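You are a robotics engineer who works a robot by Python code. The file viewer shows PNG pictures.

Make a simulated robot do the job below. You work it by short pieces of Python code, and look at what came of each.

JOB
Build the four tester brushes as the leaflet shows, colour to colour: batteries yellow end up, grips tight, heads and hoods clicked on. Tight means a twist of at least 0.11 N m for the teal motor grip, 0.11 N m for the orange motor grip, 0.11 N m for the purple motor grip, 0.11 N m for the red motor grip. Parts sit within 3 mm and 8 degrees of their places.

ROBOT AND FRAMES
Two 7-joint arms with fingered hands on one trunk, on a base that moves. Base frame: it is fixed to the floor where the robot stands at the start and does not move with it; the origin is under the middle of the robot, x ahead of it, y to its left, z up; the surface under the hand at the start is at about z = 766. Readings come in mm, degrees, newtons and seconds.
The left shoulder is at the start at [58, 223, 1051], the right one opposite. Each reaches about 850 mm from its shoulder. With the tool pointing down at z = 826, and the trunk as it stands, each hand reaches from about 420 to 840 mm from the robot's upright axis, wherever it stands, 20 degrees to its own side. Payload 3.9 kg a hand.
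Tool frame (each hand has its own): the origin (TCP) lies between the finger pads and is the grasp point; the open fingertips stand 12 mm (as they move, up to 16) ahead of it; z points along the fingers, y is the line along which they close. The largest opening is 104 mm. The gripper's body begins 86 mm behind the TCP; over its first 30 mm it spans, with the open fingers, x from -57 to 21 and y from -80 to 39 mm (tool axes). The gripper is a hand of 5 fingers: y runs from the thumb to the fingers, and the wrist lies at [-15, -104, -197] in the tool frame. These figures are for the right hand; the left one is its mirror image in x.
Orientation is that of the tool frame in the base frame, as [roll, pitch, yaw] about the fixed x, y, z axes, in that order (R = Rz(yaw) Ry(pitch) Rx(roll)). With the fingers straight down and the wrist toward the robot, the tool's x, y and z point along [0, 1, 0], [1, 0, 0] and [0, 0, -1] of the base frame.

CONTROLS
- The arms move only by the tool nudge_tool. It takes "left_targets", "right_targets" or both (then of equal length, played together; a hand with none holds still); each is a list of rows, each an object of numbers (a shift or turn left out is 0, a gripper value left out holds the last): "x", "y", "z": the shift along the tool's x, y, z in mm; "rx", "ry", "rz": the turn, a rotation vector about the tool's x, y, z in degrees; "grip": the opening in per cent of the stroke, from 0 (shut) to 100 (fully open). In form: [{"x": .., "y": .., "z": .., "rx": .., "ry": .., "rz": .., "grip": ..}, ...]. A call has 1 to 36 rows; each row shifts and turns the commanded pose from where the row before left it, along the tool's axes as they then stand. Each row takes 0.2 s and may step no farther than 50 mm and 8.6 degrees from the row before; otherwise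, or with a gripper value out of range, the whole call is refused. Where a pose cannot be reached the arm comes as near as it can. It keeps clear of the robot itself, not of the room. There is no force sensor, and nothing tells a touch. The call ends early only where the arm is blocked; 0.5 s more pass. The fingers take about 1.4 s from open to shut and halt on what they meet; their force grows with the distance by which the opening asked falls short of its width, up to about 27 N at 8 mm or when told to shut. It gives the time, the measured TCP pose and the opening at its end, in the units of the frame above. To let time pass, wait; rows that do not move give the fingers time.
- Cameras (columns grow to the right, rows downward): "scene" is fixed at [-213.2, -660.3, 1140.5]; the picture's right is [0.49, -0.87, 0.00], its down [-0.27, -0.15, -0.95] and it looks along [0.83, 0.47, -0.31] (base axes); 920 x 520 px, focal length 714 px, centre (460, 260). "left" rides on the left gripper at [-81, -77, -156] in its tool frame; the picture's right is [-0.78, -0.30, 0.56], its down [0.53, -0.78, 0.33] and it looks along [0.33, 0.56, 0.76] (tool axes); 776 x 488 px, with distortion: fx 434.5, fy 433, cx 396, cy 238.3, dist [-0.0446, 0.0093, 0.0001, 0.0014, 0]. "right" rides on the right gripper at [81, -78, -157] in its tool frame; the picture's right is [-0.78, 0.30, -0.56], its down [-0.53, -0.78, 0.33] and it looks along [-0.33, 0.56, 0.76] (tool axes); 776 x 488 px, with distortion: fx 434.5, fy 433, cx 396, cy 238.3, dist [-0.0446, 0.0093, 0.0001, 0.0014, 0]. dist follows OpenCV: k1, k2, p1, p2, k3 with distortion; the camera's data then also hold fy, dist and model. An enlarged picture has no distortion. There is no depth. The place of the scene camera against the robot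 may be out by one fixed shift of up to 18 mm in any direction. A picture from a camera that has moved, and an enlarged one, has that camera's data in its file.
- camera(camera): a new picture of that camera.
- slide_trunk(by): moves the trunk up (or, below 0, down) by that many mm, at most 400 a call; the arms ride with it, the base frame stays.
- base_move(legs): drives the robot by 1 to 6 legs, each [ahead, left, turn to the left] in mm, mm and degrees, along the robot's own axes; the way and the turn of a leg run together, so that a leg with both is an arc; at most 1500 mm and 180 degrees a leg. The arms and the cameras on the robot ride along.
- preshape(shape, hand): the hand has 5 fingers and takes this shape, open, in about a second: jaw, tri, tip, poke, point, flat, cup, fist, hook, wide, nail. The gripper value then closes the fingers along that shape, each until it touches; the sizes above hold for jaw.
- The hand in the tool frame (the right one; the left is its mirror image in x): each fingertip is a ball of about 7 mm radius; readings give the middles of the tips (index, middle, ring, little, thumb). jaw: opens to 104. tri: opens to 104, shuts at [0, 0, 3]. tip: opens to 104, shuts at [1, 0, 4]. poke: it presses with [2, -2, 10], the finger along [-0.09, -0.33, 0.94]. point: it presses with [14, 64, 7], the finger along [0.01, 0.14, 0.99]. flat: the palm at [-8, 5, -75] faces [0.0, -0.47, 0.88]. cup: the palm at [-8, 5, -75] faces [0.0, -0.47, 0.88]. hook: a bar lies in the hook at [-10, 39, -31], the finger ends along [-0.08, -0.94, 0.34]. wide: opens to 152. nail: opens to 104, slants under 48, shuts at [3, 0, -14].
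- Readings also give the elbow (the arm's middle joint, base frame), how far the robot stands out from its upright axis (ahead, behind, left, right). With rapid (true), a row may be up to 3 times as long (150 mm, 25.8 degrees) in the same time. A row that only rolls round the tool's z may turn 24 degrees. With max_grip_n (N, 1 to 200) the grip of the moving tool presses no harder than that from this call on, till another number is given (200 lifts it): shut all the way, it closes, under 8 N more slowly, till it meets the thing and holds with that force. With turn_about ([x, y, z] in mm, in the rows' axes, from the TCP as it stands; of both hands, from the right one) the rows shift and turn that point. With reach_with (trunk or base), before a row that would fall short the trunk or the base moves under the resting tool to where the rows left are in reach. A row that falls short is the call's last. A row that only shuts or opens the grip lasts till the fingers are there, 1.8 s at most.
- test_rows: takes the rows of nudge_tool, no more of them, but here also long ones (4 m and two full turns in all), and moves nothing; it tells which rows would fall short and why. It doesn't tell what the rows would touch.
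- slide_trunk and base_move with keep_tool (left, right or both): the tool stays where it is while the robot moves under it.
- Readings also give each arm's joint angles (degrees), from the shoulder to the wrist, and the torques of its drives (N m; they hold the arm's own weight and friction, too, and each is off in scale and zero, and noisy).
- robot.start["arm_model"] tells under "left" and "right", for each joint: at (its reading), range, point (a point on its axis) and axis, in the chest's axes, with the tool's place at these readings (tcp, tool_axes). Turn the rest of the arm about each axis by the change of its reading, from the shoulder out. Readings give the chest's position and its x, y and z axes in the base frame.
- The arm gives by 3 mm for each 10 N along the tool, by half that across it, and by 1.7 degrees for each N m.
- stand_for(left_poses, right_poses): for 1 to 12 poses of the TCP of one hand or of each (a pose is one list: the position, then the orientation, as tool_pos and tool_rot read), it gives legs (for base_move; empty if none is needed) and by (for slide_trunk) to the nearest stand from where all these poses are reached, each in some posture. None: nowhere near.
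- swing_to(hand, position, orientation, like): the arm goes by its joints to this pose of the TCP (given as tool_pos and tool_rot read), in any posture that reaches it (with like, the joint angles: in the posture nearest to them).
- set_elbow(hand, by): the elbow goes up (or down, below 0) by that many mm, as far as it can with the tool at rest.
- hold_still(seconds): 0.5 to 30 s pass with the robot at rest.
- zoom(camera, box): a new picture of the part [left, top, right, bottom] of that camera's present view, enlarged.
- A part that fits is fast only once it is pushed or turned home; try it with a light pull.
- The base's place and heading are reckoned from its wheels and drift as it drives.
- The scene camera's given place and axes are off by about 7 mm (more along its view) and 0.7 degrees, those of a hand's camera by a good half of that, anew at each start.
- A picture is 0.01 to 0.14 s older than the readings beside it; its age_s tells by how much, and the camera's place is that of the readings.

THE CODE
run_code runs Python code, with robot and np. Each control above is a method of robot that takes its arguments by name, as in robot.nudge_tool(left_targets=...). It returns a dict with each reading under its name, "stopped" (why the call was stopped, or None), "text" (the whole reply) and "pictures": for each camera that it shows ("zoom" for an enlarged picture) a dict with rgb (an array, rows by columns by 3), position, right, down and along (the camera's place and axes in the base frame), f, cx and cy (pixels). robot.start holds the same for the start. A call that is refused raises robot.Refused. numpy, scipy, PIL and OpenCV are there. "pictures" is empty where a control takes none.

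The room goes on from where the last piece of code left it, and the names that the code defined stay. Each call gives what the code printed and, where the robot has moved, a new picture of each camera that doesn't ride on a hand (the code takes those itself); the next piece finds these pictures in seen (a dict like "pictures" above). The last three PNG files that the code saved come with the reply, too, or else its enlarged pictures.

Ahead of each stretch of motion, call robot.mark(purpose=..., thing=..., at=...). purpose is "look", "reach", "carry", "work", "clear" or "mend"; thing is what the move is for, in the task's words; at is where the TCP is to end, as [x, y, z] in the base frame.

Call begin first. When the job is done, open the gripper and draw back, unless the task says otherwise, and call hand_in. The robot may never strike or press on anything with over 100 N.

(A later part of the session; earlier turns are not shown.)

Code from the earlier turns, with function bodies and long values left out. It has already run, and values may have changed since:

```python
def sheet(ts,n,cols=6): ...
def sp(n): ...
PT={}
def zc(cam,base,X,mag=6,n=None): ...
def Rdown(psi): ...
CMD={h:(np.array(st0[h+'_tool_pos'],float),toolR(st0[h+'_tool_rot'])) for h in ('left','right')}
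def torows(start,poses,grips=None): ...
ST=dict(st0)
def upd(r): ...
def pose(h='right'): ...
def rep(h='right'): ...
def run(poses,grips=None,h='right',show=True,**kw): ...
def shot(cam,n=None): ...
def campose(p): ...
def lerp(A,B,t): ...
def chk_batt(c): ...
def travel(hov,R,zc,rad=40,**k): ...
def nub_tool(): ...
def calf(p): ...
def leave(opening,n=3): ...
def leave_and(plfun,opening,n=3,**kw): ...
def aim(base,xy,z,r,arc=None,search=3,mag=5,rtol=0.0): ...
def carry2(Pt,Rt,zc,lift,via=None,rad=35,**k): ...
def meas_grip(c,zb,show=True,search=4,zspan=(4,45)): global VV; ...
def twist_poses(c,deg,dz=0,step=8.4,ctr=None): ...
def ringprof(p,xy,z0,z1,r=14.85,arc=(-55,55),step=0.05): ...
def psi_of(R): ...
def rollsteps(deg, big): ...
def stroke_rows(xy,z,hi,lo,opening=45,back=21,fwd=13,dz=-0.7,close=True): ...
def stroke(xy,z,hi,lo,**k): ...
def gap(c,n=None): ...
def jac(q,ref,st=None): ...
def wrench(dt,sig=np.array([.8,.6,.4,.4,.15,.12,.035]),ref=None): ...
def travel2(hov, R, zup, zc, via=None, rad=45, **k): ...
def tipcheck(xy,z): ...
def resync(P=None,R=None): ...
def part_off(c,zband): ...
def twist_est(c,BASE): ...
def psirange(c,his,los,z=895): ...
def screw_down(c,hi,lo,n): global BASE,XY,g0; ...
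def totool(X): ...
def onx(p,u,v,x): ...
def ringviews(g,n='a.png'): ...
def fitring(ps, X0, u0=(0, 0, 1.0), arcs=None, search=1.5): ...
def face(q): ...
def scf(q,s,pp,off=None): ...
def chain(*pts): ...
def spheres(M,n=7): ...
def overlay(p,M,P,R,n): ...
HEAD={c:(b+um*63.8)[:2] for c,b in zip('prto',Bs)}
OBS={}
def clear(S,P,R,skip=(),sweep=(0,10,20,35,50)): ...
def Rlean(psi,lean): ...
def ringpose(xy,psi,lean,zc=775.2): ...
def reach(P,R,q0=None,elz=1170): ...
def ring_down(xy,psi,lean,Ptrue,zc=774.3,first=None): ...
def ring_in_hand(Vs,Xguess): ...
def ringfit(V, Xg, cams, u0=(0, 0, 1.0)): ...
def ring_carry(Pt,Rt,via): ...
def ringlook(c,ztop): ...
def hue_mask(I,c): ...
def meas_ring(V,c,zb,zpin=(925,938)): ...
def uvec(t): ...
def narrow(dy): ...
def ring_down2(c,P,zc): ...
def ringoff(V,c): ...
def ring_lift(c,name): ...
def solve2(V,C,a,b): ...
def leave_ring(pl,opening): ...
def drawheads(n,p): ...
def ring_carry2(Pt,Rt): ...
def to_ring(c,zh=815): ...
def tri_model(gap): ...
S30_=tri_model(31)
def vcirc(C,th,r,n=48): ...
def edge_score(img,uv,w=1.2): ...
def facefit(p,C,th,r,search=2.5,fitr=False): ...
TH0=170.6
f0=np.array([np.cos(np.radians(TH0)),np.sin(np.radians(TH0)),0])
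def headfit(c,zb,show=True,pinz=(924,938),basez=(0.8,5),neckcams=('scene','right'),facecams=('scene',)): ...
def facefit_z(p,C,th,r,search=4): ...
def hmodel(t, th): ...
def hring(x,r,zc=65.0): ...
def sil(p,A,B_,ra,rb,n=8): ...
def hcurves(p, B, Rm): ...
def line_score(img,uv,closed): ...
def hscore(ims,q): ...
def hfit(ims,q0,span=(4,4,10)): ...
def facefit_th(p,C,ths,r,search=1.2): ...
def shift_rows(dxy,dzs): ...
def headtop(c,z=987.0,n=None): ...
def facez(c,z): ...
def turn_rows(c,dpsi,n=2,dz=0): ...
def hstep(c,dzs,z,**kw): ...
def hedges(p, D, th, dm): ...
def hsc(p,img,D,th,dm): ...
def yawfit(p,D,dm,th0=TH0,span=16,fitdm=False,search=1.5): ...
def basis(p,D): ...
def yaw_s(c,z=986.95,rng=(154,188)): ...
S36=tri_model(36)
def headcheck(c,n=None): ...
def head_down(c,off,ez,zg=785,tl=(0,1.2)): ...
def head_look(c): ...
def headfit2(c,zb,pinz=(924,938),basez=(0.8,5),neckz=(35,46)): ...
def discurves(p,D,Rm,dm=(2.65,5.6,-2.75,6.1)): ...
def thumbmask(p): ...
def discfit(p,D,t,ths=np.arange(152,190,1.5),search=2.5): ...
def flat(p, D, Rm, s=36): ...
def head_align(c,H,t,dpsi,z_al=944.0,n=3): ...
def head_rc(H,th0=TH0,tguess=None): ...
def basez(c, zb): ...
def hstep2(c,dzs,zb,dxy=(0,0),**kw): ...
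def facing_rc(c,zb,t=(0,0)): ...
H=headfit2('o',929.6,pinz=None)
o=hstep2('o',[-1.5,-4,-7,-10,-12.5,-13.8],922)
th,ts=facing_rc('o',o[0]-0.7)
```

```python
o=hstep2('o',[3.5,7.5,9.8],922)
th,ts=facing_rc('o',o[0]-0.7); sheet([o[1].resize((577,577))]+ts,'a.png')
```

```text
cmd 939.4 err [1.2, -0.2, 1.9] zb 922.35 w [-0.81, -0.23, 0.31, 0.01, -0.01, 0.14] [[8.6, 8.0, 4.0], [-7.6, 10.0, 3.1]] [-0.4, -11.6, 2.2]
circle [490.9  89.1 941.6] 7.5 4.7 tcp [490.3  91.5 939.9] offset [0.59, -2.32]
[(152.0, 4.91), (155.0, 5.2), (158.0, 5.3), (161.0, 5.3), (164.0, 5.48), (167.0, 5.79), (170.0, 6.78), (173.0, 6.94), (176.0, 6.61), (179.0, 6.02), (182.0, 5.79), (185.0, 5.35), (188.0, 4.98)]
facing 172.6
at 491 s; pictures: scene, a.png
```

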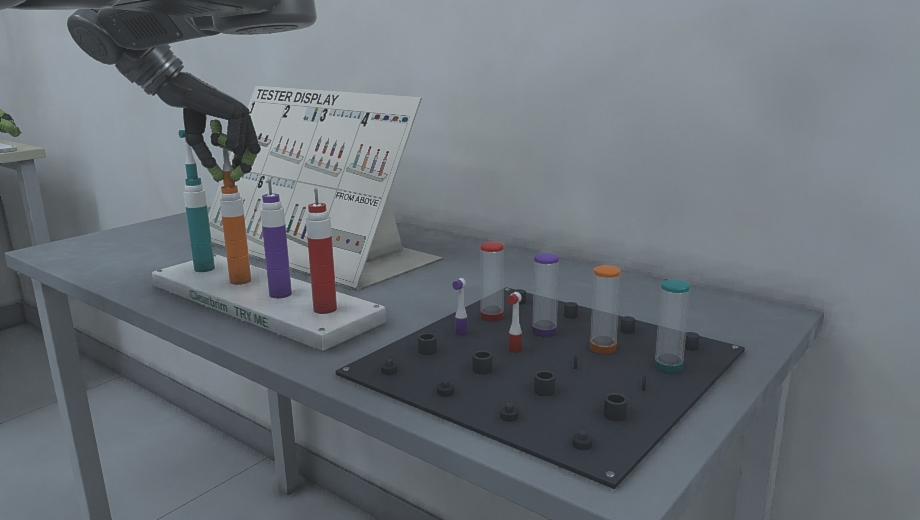

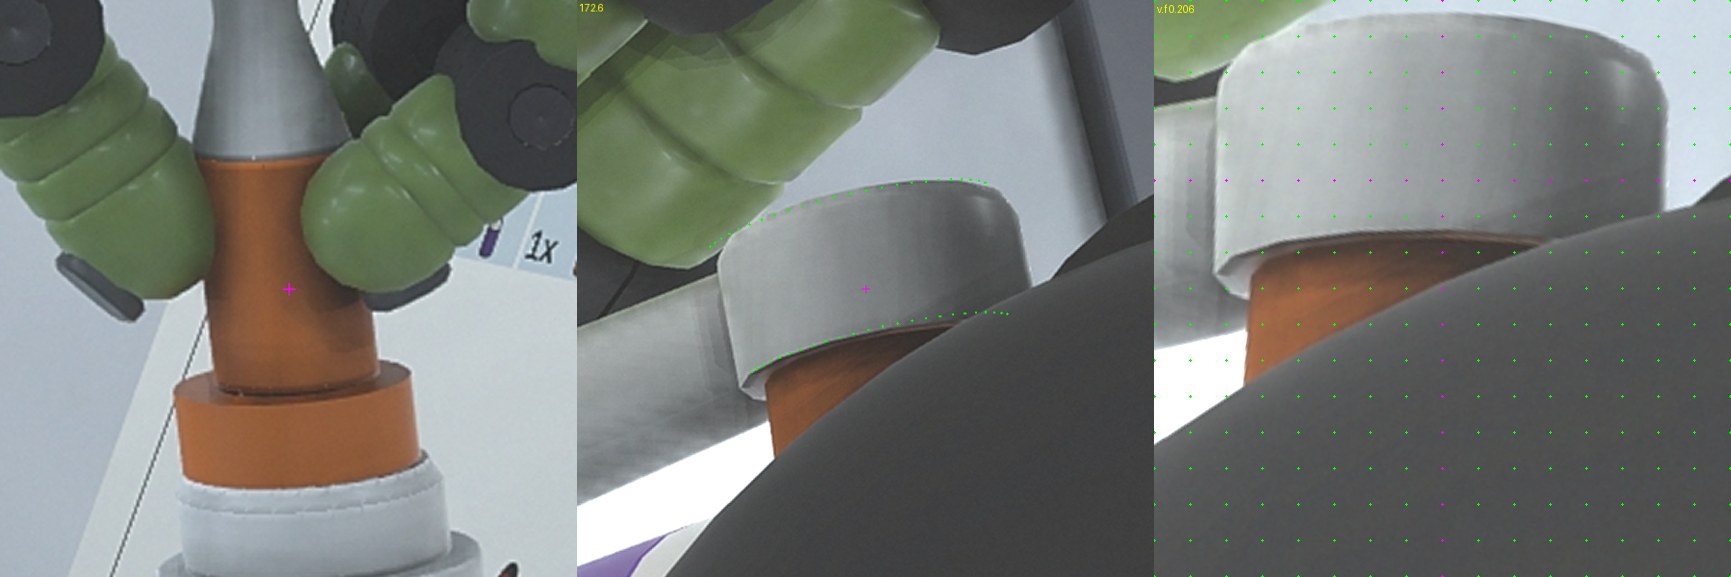

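```python
o=hstep2('o',[1.2],922)
def add_head(c):
    C=PT['cup_'+c][:2]; OBS['brush_'+c]=OBS['brush_'+c][:2]+[(C,7.6,945),(C,4.5,994),(C+2*f0[:2],8.5,994,979)]
add_head('o')
P0,R0c=CMD['right']; print(clear(S36,pose()[0],R0c,sweep=(0,10,20,30,40,50,60,70)))
for psi in (-60,-55,-50,-45):
    R=Rdown(psi); P=np.r_[HEAD['p'],785]
    print(psi,clear(S30_,P,R,skip=('head_p',)),clear(S36,P,R,skip=('head_p',),sweep=(60,70,80,90)))
sheet([o[1]],'a.png')
```

```text
cmd 940.6 err [1.6, 0.0, 1.4] zb 922.45 w [0.77, 2.05, 3.45, -0.02, 0.02, 0.03] [[8.6, 8.0, 4.0], [-8.1, 10.4, 3.3]] [-0.4, -11.6, 2.2]
(6.5, 'brush_o')
-60 (16.3, 'hood_r') (16.6, 'hood_r')
-55 (12.9, 'hood_r') (13.5, 'hood_r')
-50 (9.6, 'hood_r') (10.7, 'hood_r')
-45 (6.6, 'hood_r') (8.0, 'hood_r')
at 492 s; pictures: scene, a.png
```

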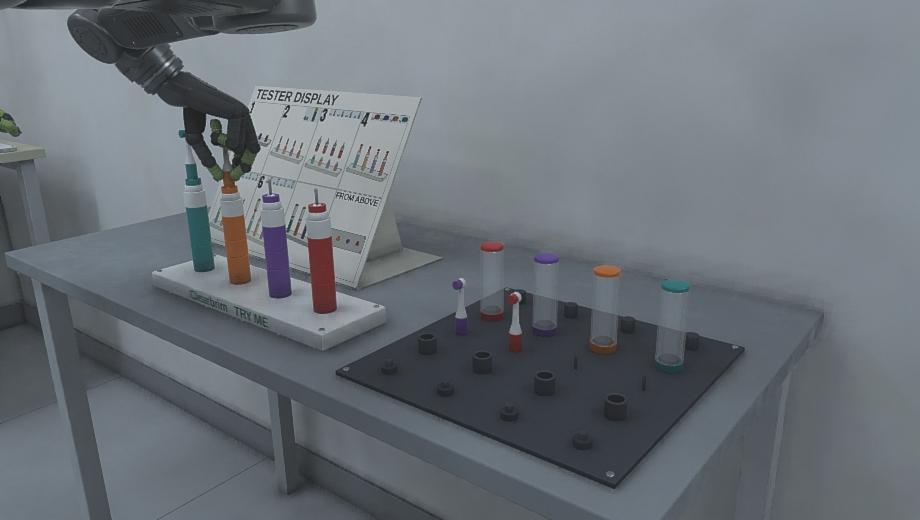

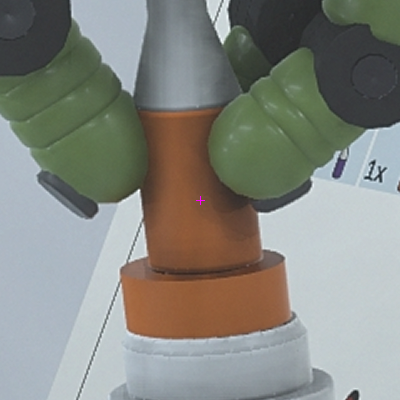

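```python
def pathclear(pl,S,skip=(),start=0):
    A=[CMD['right']]+pl; out=[]
    for a,b in zip(A[start:-1],A[start+1:]):
        for t in (0.25,0.5,0.75,1): p_,R_=lerp(a,b,t); out.append(clear(S,p_,R_,skip=skip,sweep=(0,))+(p_.round(0).tolist(),))
    return min(out)
R=Rdown(-54); hov=np.r_[HEAD['p']+[0.5,1.5],857]
pl=travel2(hov,R,1012,935,via=(492,-120,1000))
c_=pathclear(pl,S36,start=3); print(len(pl),c_)
assert c_[0]>7
robot.mark(purpose='reach',thing='purple head',at=[float(HEAD['p'][0]),float(HEAD['p'][1]),785])
r=leave_and(pl,37,n=3)
ts=headcheck('o','b.png')
Rb=shot('right')
off,t_,Pc=aim(Rb,HEAD['p'],787,7.5,arc=(-100,100),search=4,mag=5)
pd=zc('right',Rb,np.r_[HEAD['p'],830.7]+2*f0,mag=6); th,t2=discfit(pd,np.r_[Pc[:2]+off,830.7],(0,0)); print(th)
sheet([t_,t2.resize((400,400))],'a.png')
```

```text
14 (12.9, 'hood_r', [511.0, -254.0, 857.0])
t 496.9 right [ 510.3 -256.8  861.1] [180.0, 0.0, 35.7] err [-0.2 -2.4  4.1] [-0.0, -0.0, -0.3] open 38.2 stop None
scene ellipse 167.5 lateral 167.1 z 986.52 neck 0.02
left ellipse 172.5 lateral 170.2 z 985.48 neck -0.92
o facing 169.1 len 9.7
circle [ 510.5 -256.8  787. ] 7.5 7.6 tcp [ 511.6 -255.2  860.4] offset [-1.12, -1.62]
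[(152.0, 3.64), (155.0, 3.81), (158.0, 4.23), (161.0, 4.67), (164.0, 4.84), (167.0, 5.52), (170.0, 7.33), (173.0, 6.57), (176.0, 5.32), (179.0, 4.78), (182.0, 4.34), (185.0, 3.97), (188.0, 3.74)]
170.54361021712964
at 497 s; pictures: scene, b.png, a.png
```

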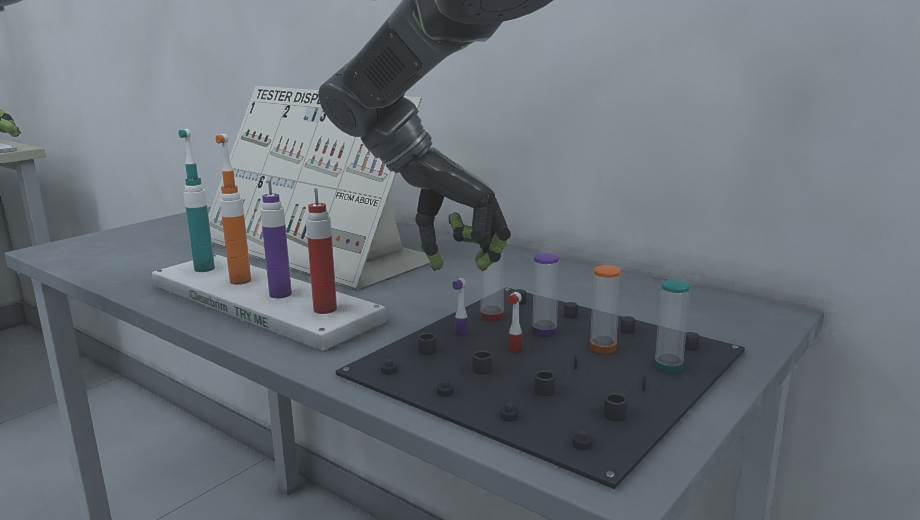

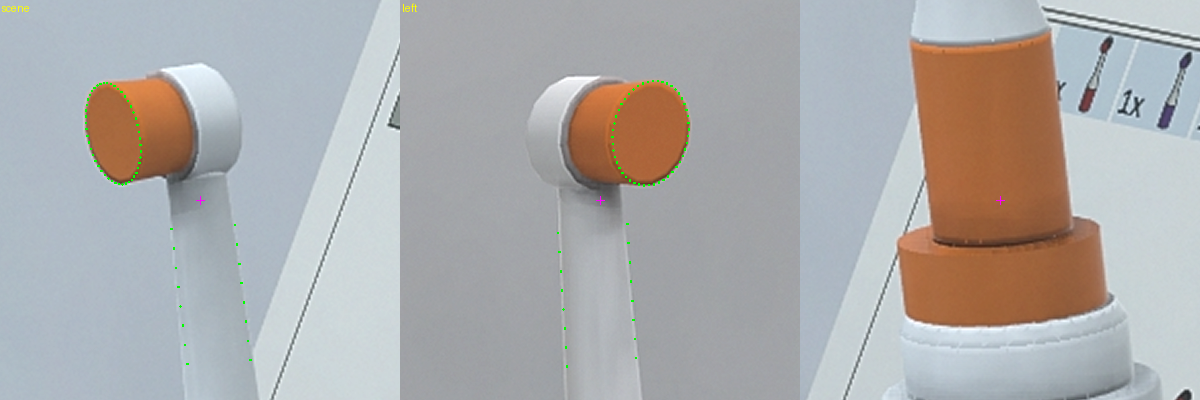

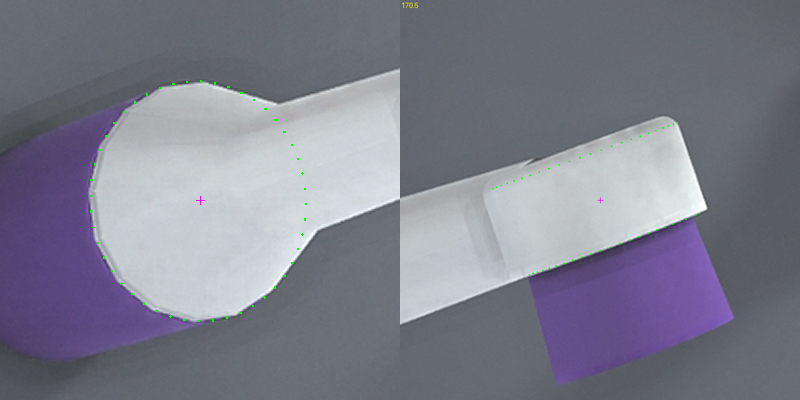

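```python
r=head_down('p',off,3.7,tl=(0,1.5))
tl,Pc=head_look('p')
```

```text
t 498.6 right [ 507.7 -255.6  785.1] [180.0, 0.0, 35.7] err [-0.8 -0.8  3.8] [-0.0, -0.0, -0.3] open 33.5 stop None
circle [ 510.2 -259.3  787. ] 7.5 6.7 tcp [ 507.4 -256.9  785. ] offset [2.75, -2.46]
in tool [0.8 3.6] [[9.2, 22.8, 3.7], [-8.8, 23.9, 3.3], [-24.9, -7.1, -55.0], [-36.1, -8.2, -61.3], [-0.3, -23.6, 2.9]]
at 499 s; pictures: scene, a.png
```

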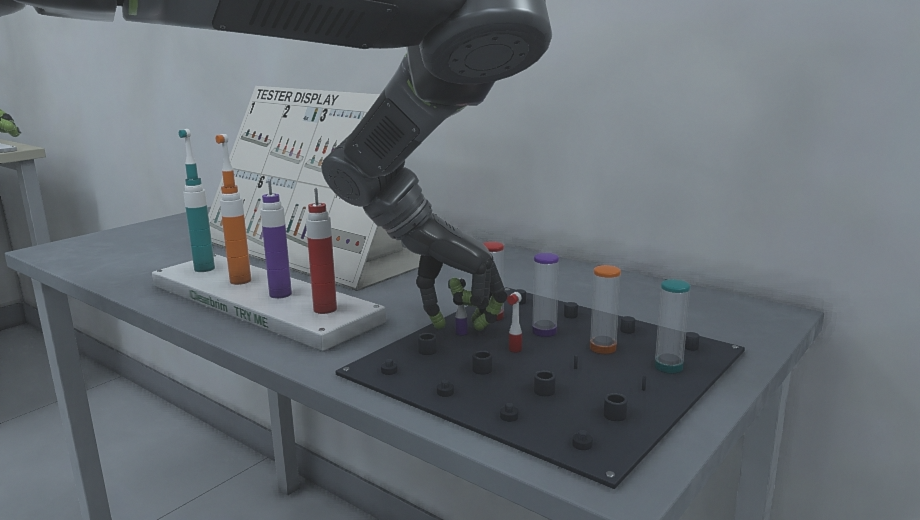

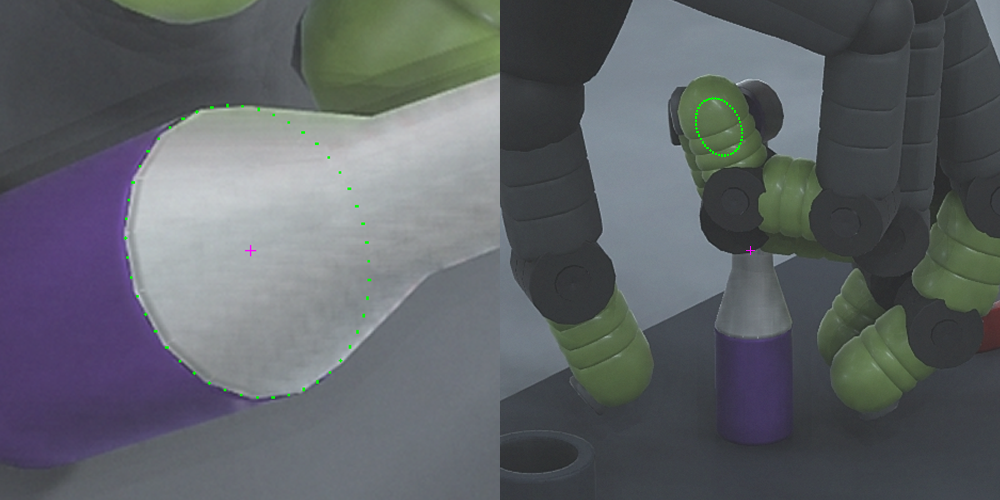

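```python
def close_shift(tl,n=12):
    P0,R0=CMD['right']; s=np.r_[R0[:2,:2]@np.array(tl,float),0]
    rows=torows(CMD['right'],[(P0+s,R0)],[24])+[{'grip':0}]
    r=upd(robot.nudge_tool(right_targets=rows,max_grip_n=n)); CMD['right']=(P0+s,R0); rep(); return r
r=close_shift((0.7,1.9))
tl,Pc=head_look('p')
```

```text
t 500.4 right [ 507.4 -258.6  784.5] [180.0, 0.0, 35.7] err [-2.8 -2.6  3.2] [-0.0, -0.0, -0.3] open 7.8 stop None
circle [ 511.3 -257.9  787. ] 7.5 6.7 tcp [ 509.5 -258.1  784.8] offset [1.81, 0.1]
in tool [1.5 1. ] [[9.2, 12.0, 4.1], [-9.3, 5.8, 3.4], [-24.3, -7.1, -57.9], [-36.5, -8.1, -62.7], [0.5, -11.4, 1.9]]
at 500 s; pictures: scene, a.png
```

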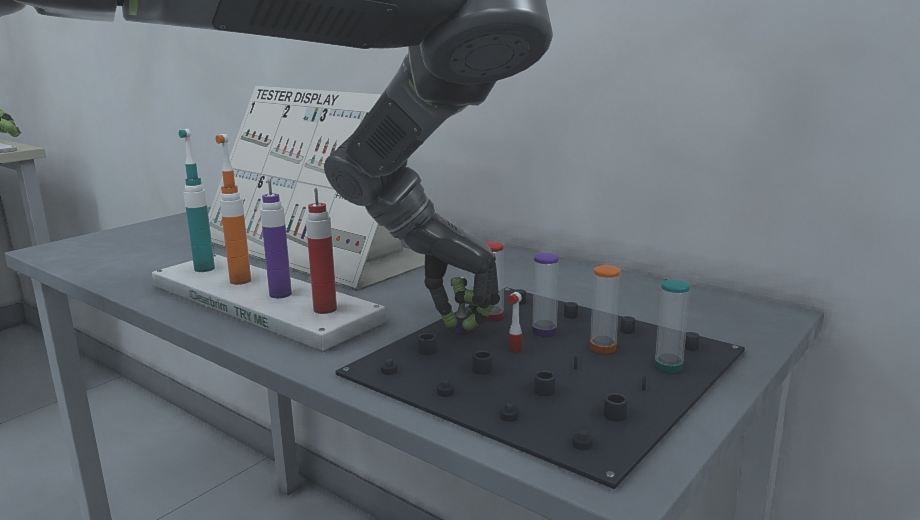

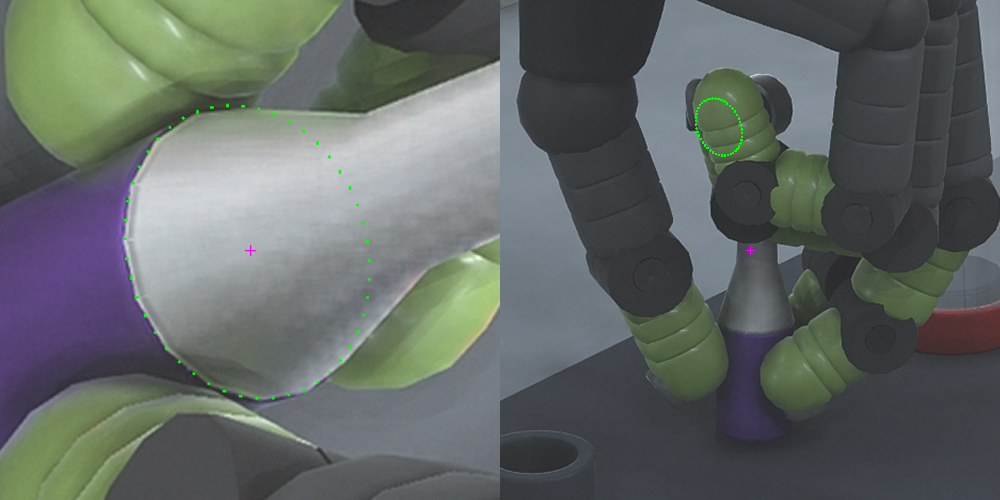

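```python
def head_carry(c,tl,name,dz=18.8,ez=3.0,exy=(0.5,0)):
    OBS.pop('head_'+c,None); C=PT['cup_'+c][:2]
    Pt=np.r_[C-CMD['right'][1][:2,:2]@np.array(tl)-exy,947+dz-ez]
    robot.mark(purpose='carry',thing=name,at=[float(C[0]),float(C[1]),940.5])
    pl=carry2(Pt,CMD['right'][1],984,32,rad=75); print(len(pl),[p_.round(0).tolist() for p_,_ in pl])
    for p_,_ in pl:
        for k in 'topr':
            if np.linalg.norm(p_[:2]-PT['cup_'+k][:2])<45 and k!=c: assert p_[2]>975,(k,p_)
    return run(pl)
r=head_carry('p',(1.0,0.5),'purple head')
H=headfit2('p',947); sheet(H['ts'],'a.png')
tt,th=head_rc(H)
```

```text
14 [[510.0, -256.0, 789.0], [510.0, -256.0, 810.0], [510.0, -256.0, 842.0], [510.0, -256.0, 883.0], [510.0, -255.0, 924.0], [508.0, -241.0, 962.0], [503.0, -206.0, 982.0], [497.0, -165.0, 984.0], [491.0, -125.0, 984.0], [485.0, -84.0, 984.0], [479.0, -44.0, 984.0], [474.0, -12.0, 983.0], [472.0, 2.0, 971.0], [472.0, 3.0, 963.0]]
t 503.8 right [472.4   2.2 964.7] [180.0, 0.0, 35.7] err [ 0.2 -0.4  1.9] [-0.0, -0.0, -0.3] open 4.7 stop None
scene ref [-0.05, 0.0, 1.95] base [-0.52, 0.0, 7.4] zb 945.4
left ref [-1.23, 0.0, 1.9] base [-1.92, 0.0, 7.45] zb 944.4
offset base-pin [0.26, 0.92] scene tilt 3.12 e [ 0.7 -0.7  0. ]
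circle [475.1   1.6 965.1] 7.5 5.6 tcp [472.1   1.9 963.1] offset [2.92, -0.38]
tilt [ 2.4 -2.1]
[(152.0, 4.08), (155.0, 4.15), (158.0, 4.24), (161.0, 4.4), (164.0, 4.66), (167.0, 5.29), (170.0, 5.75), (173.0, 5.38), (176.0, 4.93), (179.0, 4.67), (182.0, 4.38), (185.0, 4.2), (188.0, 3.95)]
facing 169.8
at 504 s; pictures: scene, a.png, b.png
```

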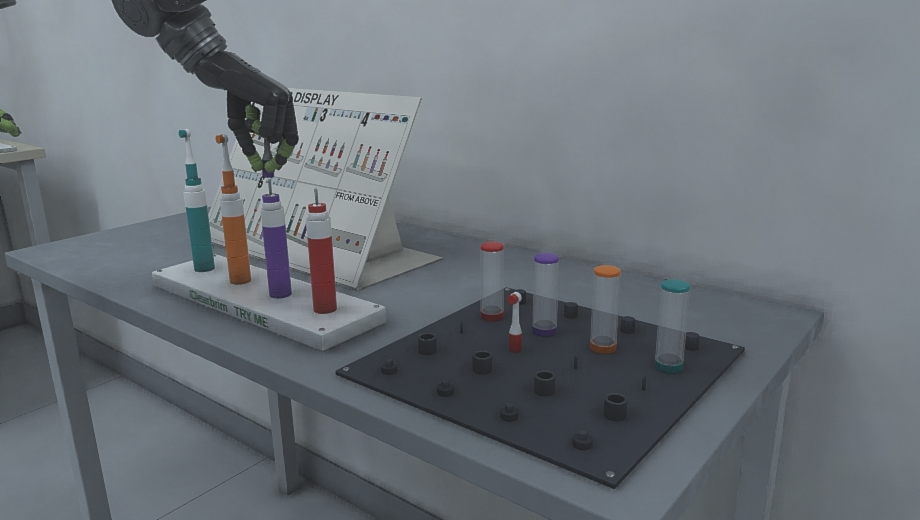

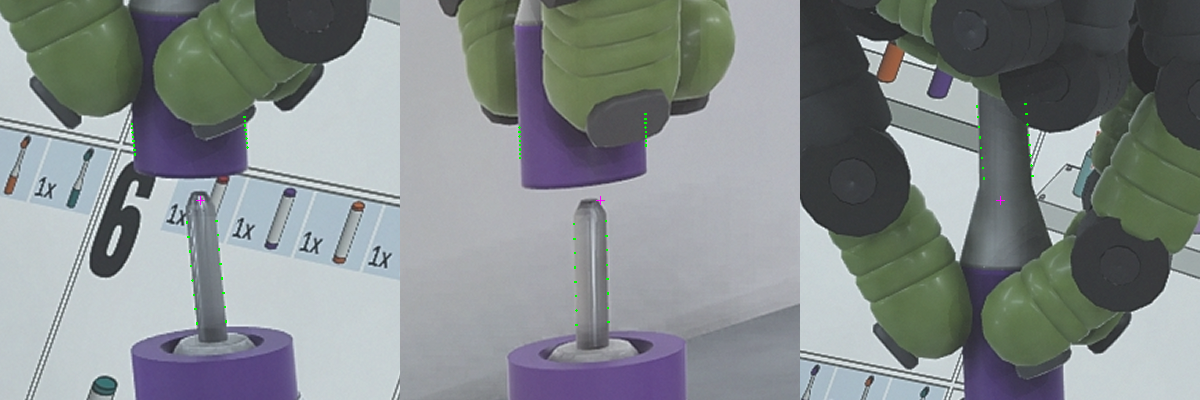

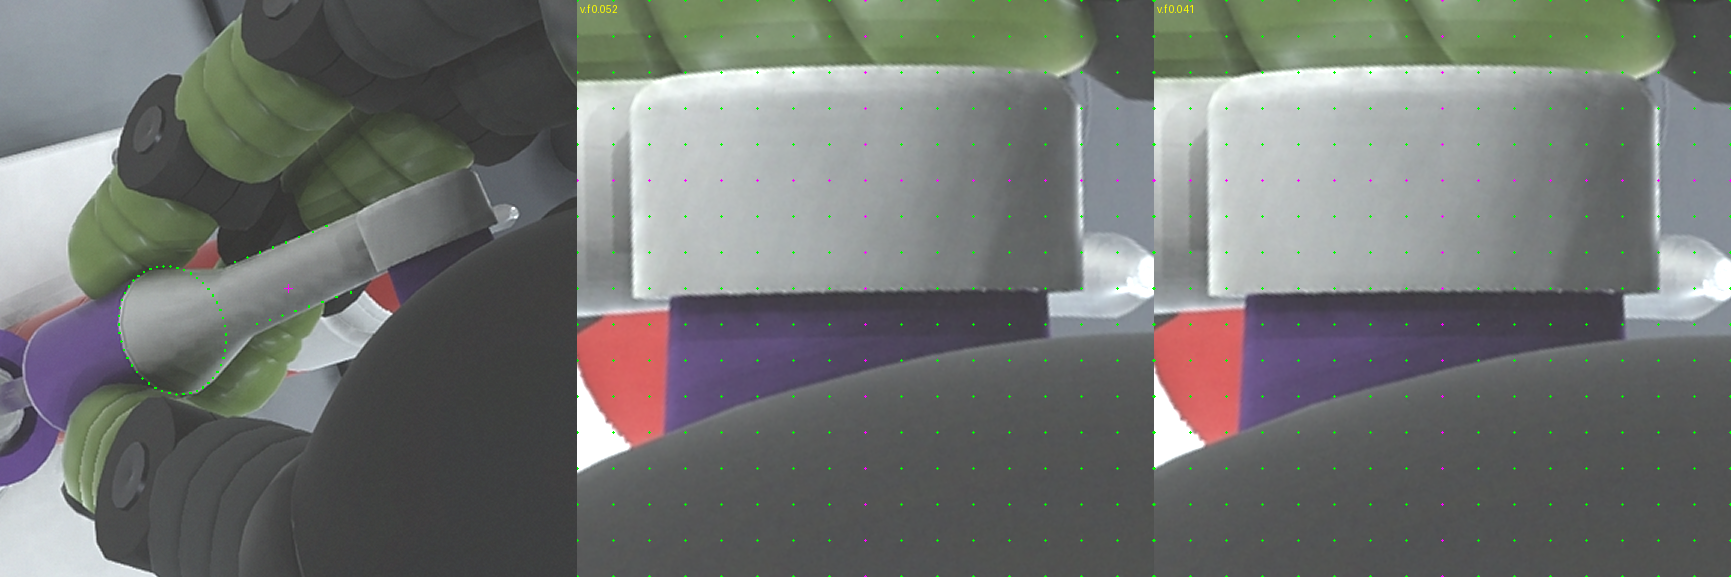

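```python
print(ST['right_fingertips'])
r=head_align('p',H,tt,0.5,z_al=944.3,n=2)
H=headfit2('p',944.3,basez=(0.6,3.5)); sheet(H['ts'],'a.png')
tt,th=head_rc(H)
```

```text
[[8.9, 11.0, 3.8], [-8.6, 5.0, 3.7], [-25.8, -3.7, -66.2], [-37.6, -5.9, -70.6], [0.1, -11.0, 2.8]]
t 504.7 right [471.2   1.5 964.3] [176.8, -0.4, 36.2] err [-0.1 -0.7  2.7] [-0.3, 0.16, -0.32] open 4.7 stop None
scene ref [-0.05, 0.0, 1.95] base [-0.3, 0.0, 7.45] zb 945.1
left ref [-1.15, 0.0, 1.9] base [-1.23, 0.0, 7.4] zb 944.2
offset base-pin [-0.08, 0.27] scene tilt 0.0 e [ 0.7 -0.7  0. ]
circle [474.3   1.  966.2] 7.5 5.4 tcp [471.6   1.1 964.1] offset [2.72, -0.13]
tilt [-0.2 -0.2]
[(152.0, 4.2), (155.0, 4.35), (158.0, 4.39), (161.0, 4.46), (164.0, 4.56), (167.0, 4.69), (170.0, 4.97), (173.0, 5.25), (176.0, 4.91), (179.0, 4.79), (182.0, 4.42), (185.0, 4.25), (188.0, 3.82)]
facing 173.5
at 505 s; pictures: scene, a.png, b.png
```

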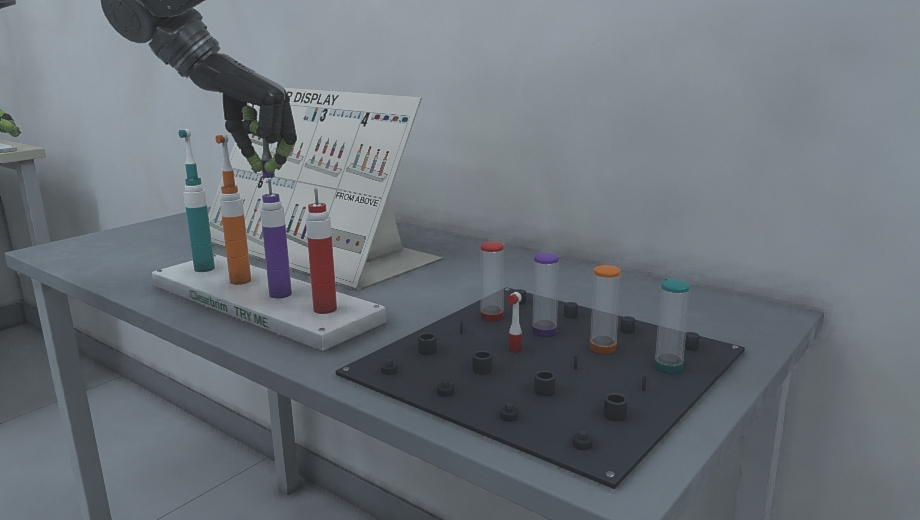

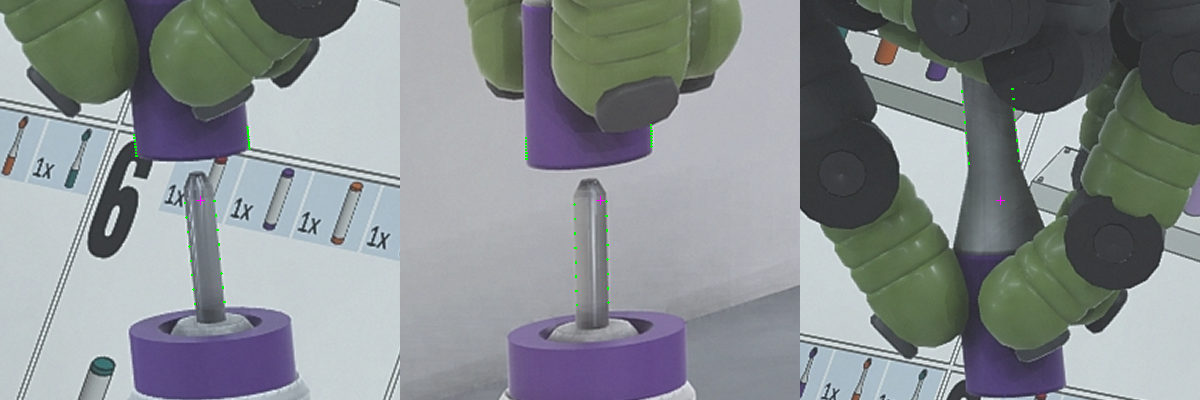

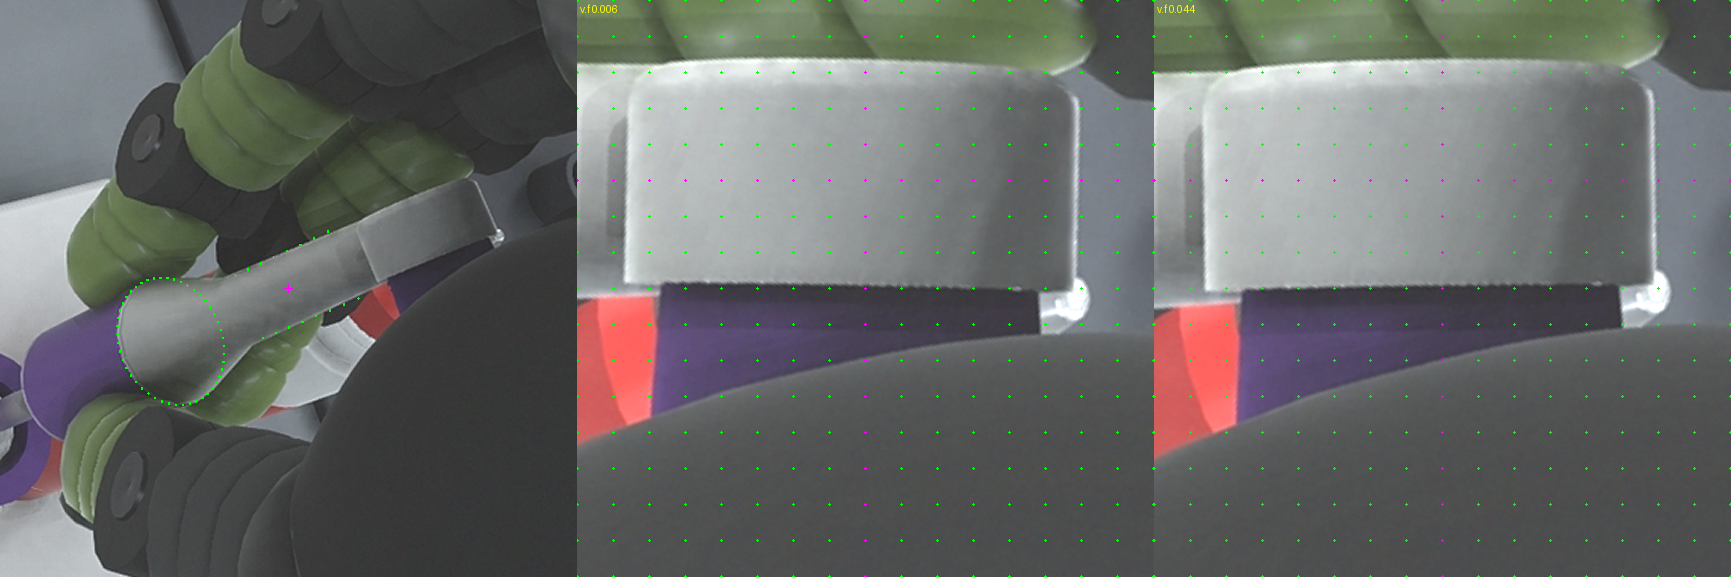

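```python
T0=np.array(ST['right_joint torques']); print(CMD['right'][0])
robot.mark(purpose='work',thing='purple head',at=[472,2,940])
o=hstep2('p',[-1.0,-2.5,-4.5,-8,-12,-15.5,-17.5],929,dxy=(0.05,-0.2))
th,ts=facing_rc('p',o[0]-0.7); sheet([o[1].resize((577,577))]+ts,'a.png')
```

```text
[471.3   2.2 961.6]
cmd 944.1 err [-1.2, -0.2, 2.4] zb 928.3 w [-0.53, 0.06, -2.64, 0.04, -0.0, 0.02] [[7.9, 10.7, 3.5], [-9.3, 4.2, 2.5]] [0.7, -11.9, 2.7]
circle [474.8   0.4 949.9] 7.5 5.4 tcp [471.6   0.9 947.5] offset [3.15, -0.51]
[(152.0, 4.42), (155.0, 4.67), (158.0, 4.9), (161.0, 5.37), (164.0, 5.49), (167.0, 5.13), (170.0, 4.86), (173.0, 4.93), (176.0, 5.06), (179.0, 4.95), (182.0, 4.77), (185.0, 4.69), (188.0, 4.4)]
facing 163.3
at 507 s; pictures: scene, a.png
```

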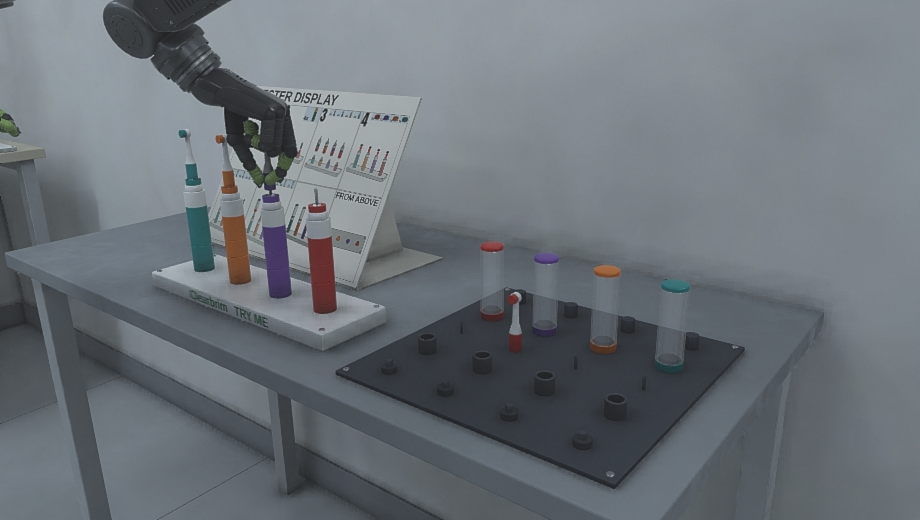

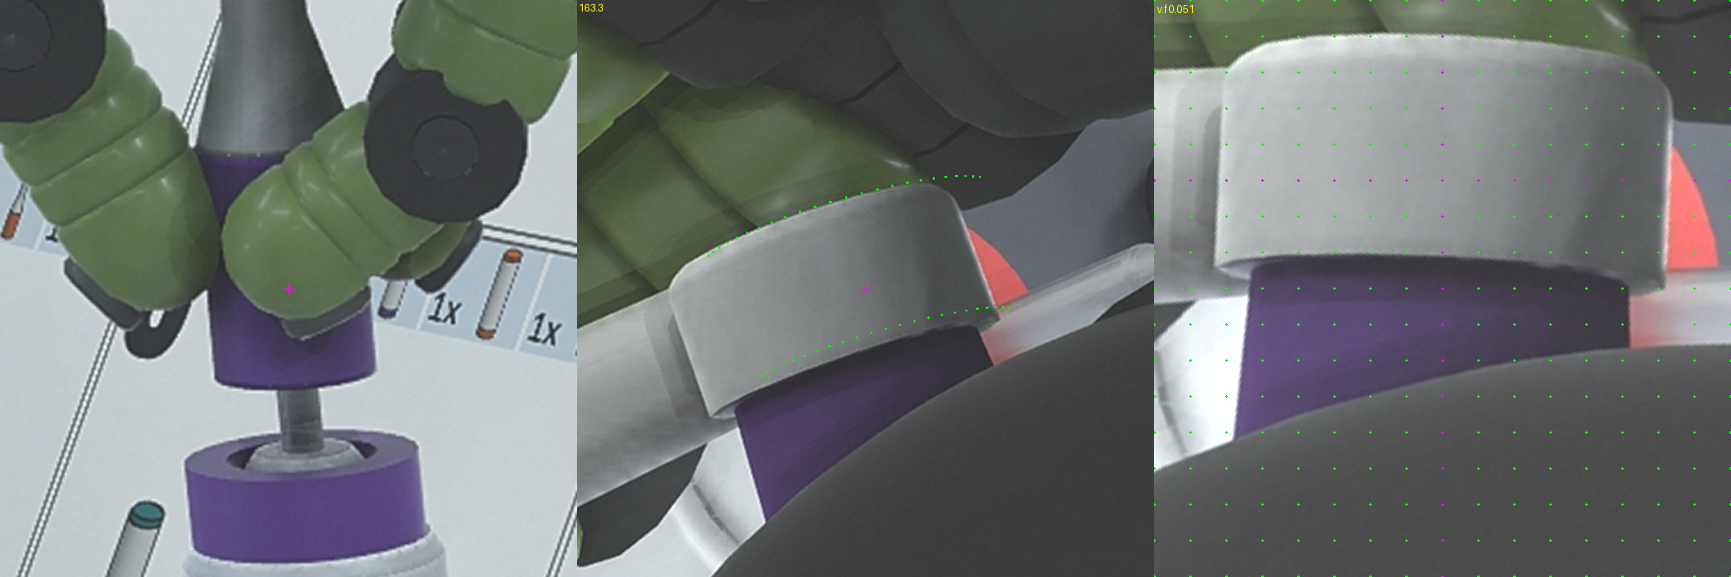

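```python
discurves.__defaults__=((3.0,5.6,-3.0,5.9),)
r=run(turn_rows('p',5.5,2,dz=0))
o=basez('p',928); print(o[0],ST['right_fingertips'])
th,ts=facing_rc('p',o[0]-0.7); sheet(ts,'a.png')
```

```text
t 507.4 right [470.4   1.7 946.3] [176.8, -0.5, 41.8] err [-1.  -0.3  2.2] [-0.25, 0.05, -0.22] open 5.1 stop None
929.59 [[7.6, 12.1, 3.7], [-9.3, 4.2, 2.5], [-25.8, -3.7, -66.2], [-37.6, -5.9, -70.6], [0.7, -11.9, 2.7]]
circle [475.6   2.2 950.8] 7.5 5.6 tcp [472.5   1.2 947. ] offset [3.11, 0.99]
[(152.0, 4.51), (155.0, 5.0), (158.0, 5.56), (161.0, 5.96), (164.0, 6.46), (167.0, 6.92), (170.0, 6.83), (173.0, 6.27), (176.0, 5.66), (179.0, 5.16), (182.0, 4.94), (185.0, 4.84), (188.0, 4.84)]
facing 168.0
at 507 s; pictures: scene, a.png
```

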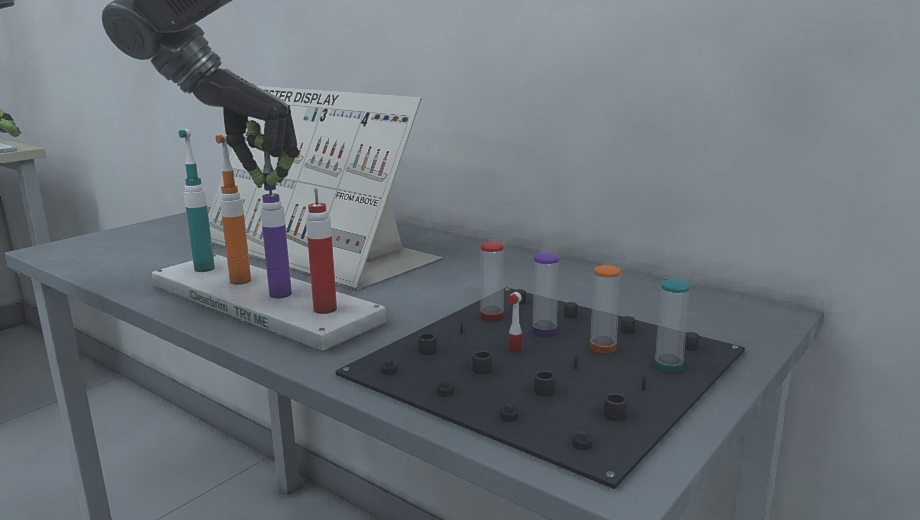

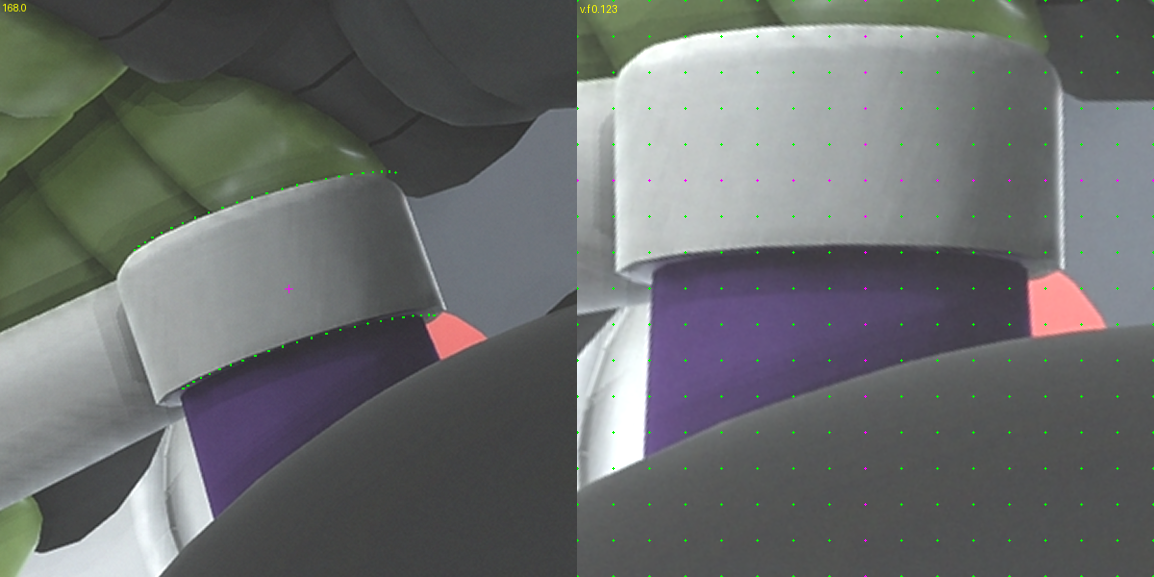

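```python
o=hstep2('p',[-1.5,-4,-7,-10,-12.5,-14],922)
th,ts=facing_rc('p',o[0]-0.7); sheet([o[1].resize((577,577))]+ts,'a.png')
```

```text
cmd 930.1 err [-0.1, -0.2, 8.8] zb 922.35 w [1.53, 1.39, -10.82, 0.01, 0.03, 0.12] [[7.5, 10.6, 2.9], [-8.9, 5.2, 3.1]] [0.8, -10.5, 2.1]
circle [475.4   2.8 940.8] 7.5 5.6 tcp [472.5   3.2 936.8] offset [2.86, -0.39]
[(152.0, 4.32), (155.0, 4.49), (158.0, 4.27), (161.0, 4.66), (164.0, 5.17), (167.0, 5.35), (170.0, 5.38), (173.0, 5.6), (176.0, 6.22), (179.0, 6.05), (182.0, 5.81), (185.0, 5.72), (188.0, 5.28)]
facing 176.9
at 509 s; pictures: scene, a.png
```

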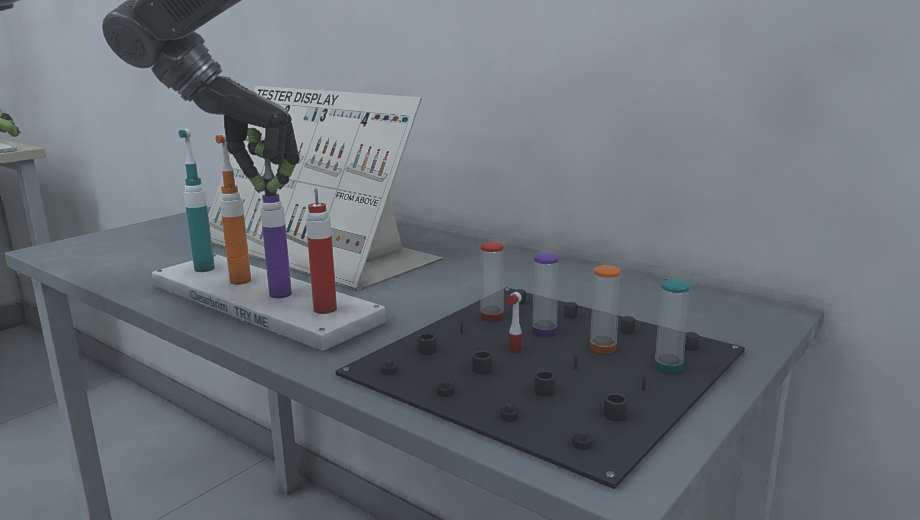

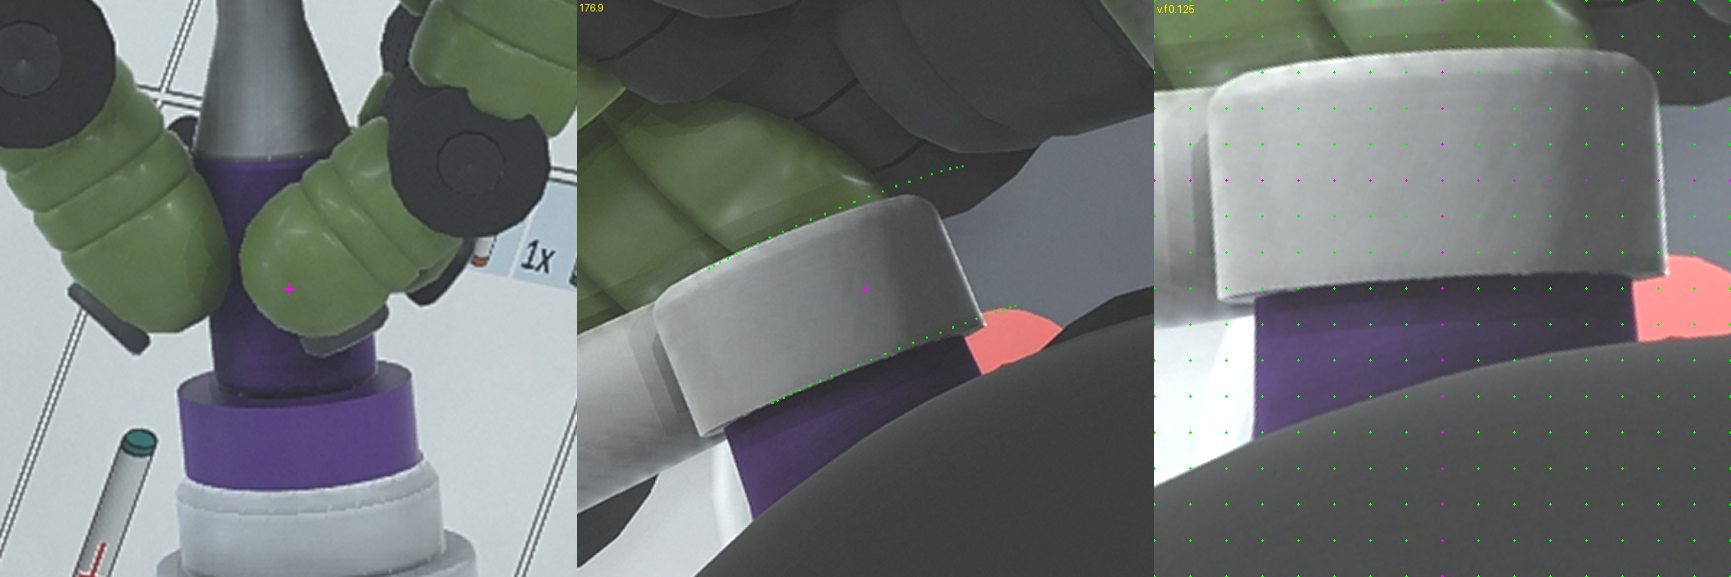

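```python
r=run(turn_rows('p',-9,3,dz=5.5))
o=basez('p',922); print(o[0],ST['right_fingertips'],wrench(np.array(ST['right_joint torques'])-T0)[0].round(2))
th,ts=facing_rc('p',o[0]-0.7); sheet(ts,'a.png')
```

```text
t 509.8 right [471.5   1.4 939.1] [176.7, -0.8, 33.0] err [ 0.1 -0.6  3.5] [-0.16, -0.22, -0.02] open 5.1 stop None
922.25 [[9.1, 10.9, 4.5], [-8.5, 5.4, 4.2], [-25.8, -3.7, -66.2], [-37.6, -5.9, -70.6], [-1.0, -10.9, 3.2]] [ 0.1 -0.1 -1.9  0.   0.   0. ]
circle [475.6   0.7 942.3] 7.5 5.6 tcp [473.1   0.9 938.5] offset [2.58, -0.23]
[(152.0, 5.21), (155.0, 5.4), (158.0, 5.63), (161.0, 5.98), (164.0, 6.41), (167.0, 6.52), (170.0, 6.87), (173.0, 7.46), (176.0, 6.75), (179.0, 6.44), (182.0, 4.83), (185.0, 4.91), (188.0, 5.13)]
facing 172.9
at 510 s; pictures: scene, a.png
```

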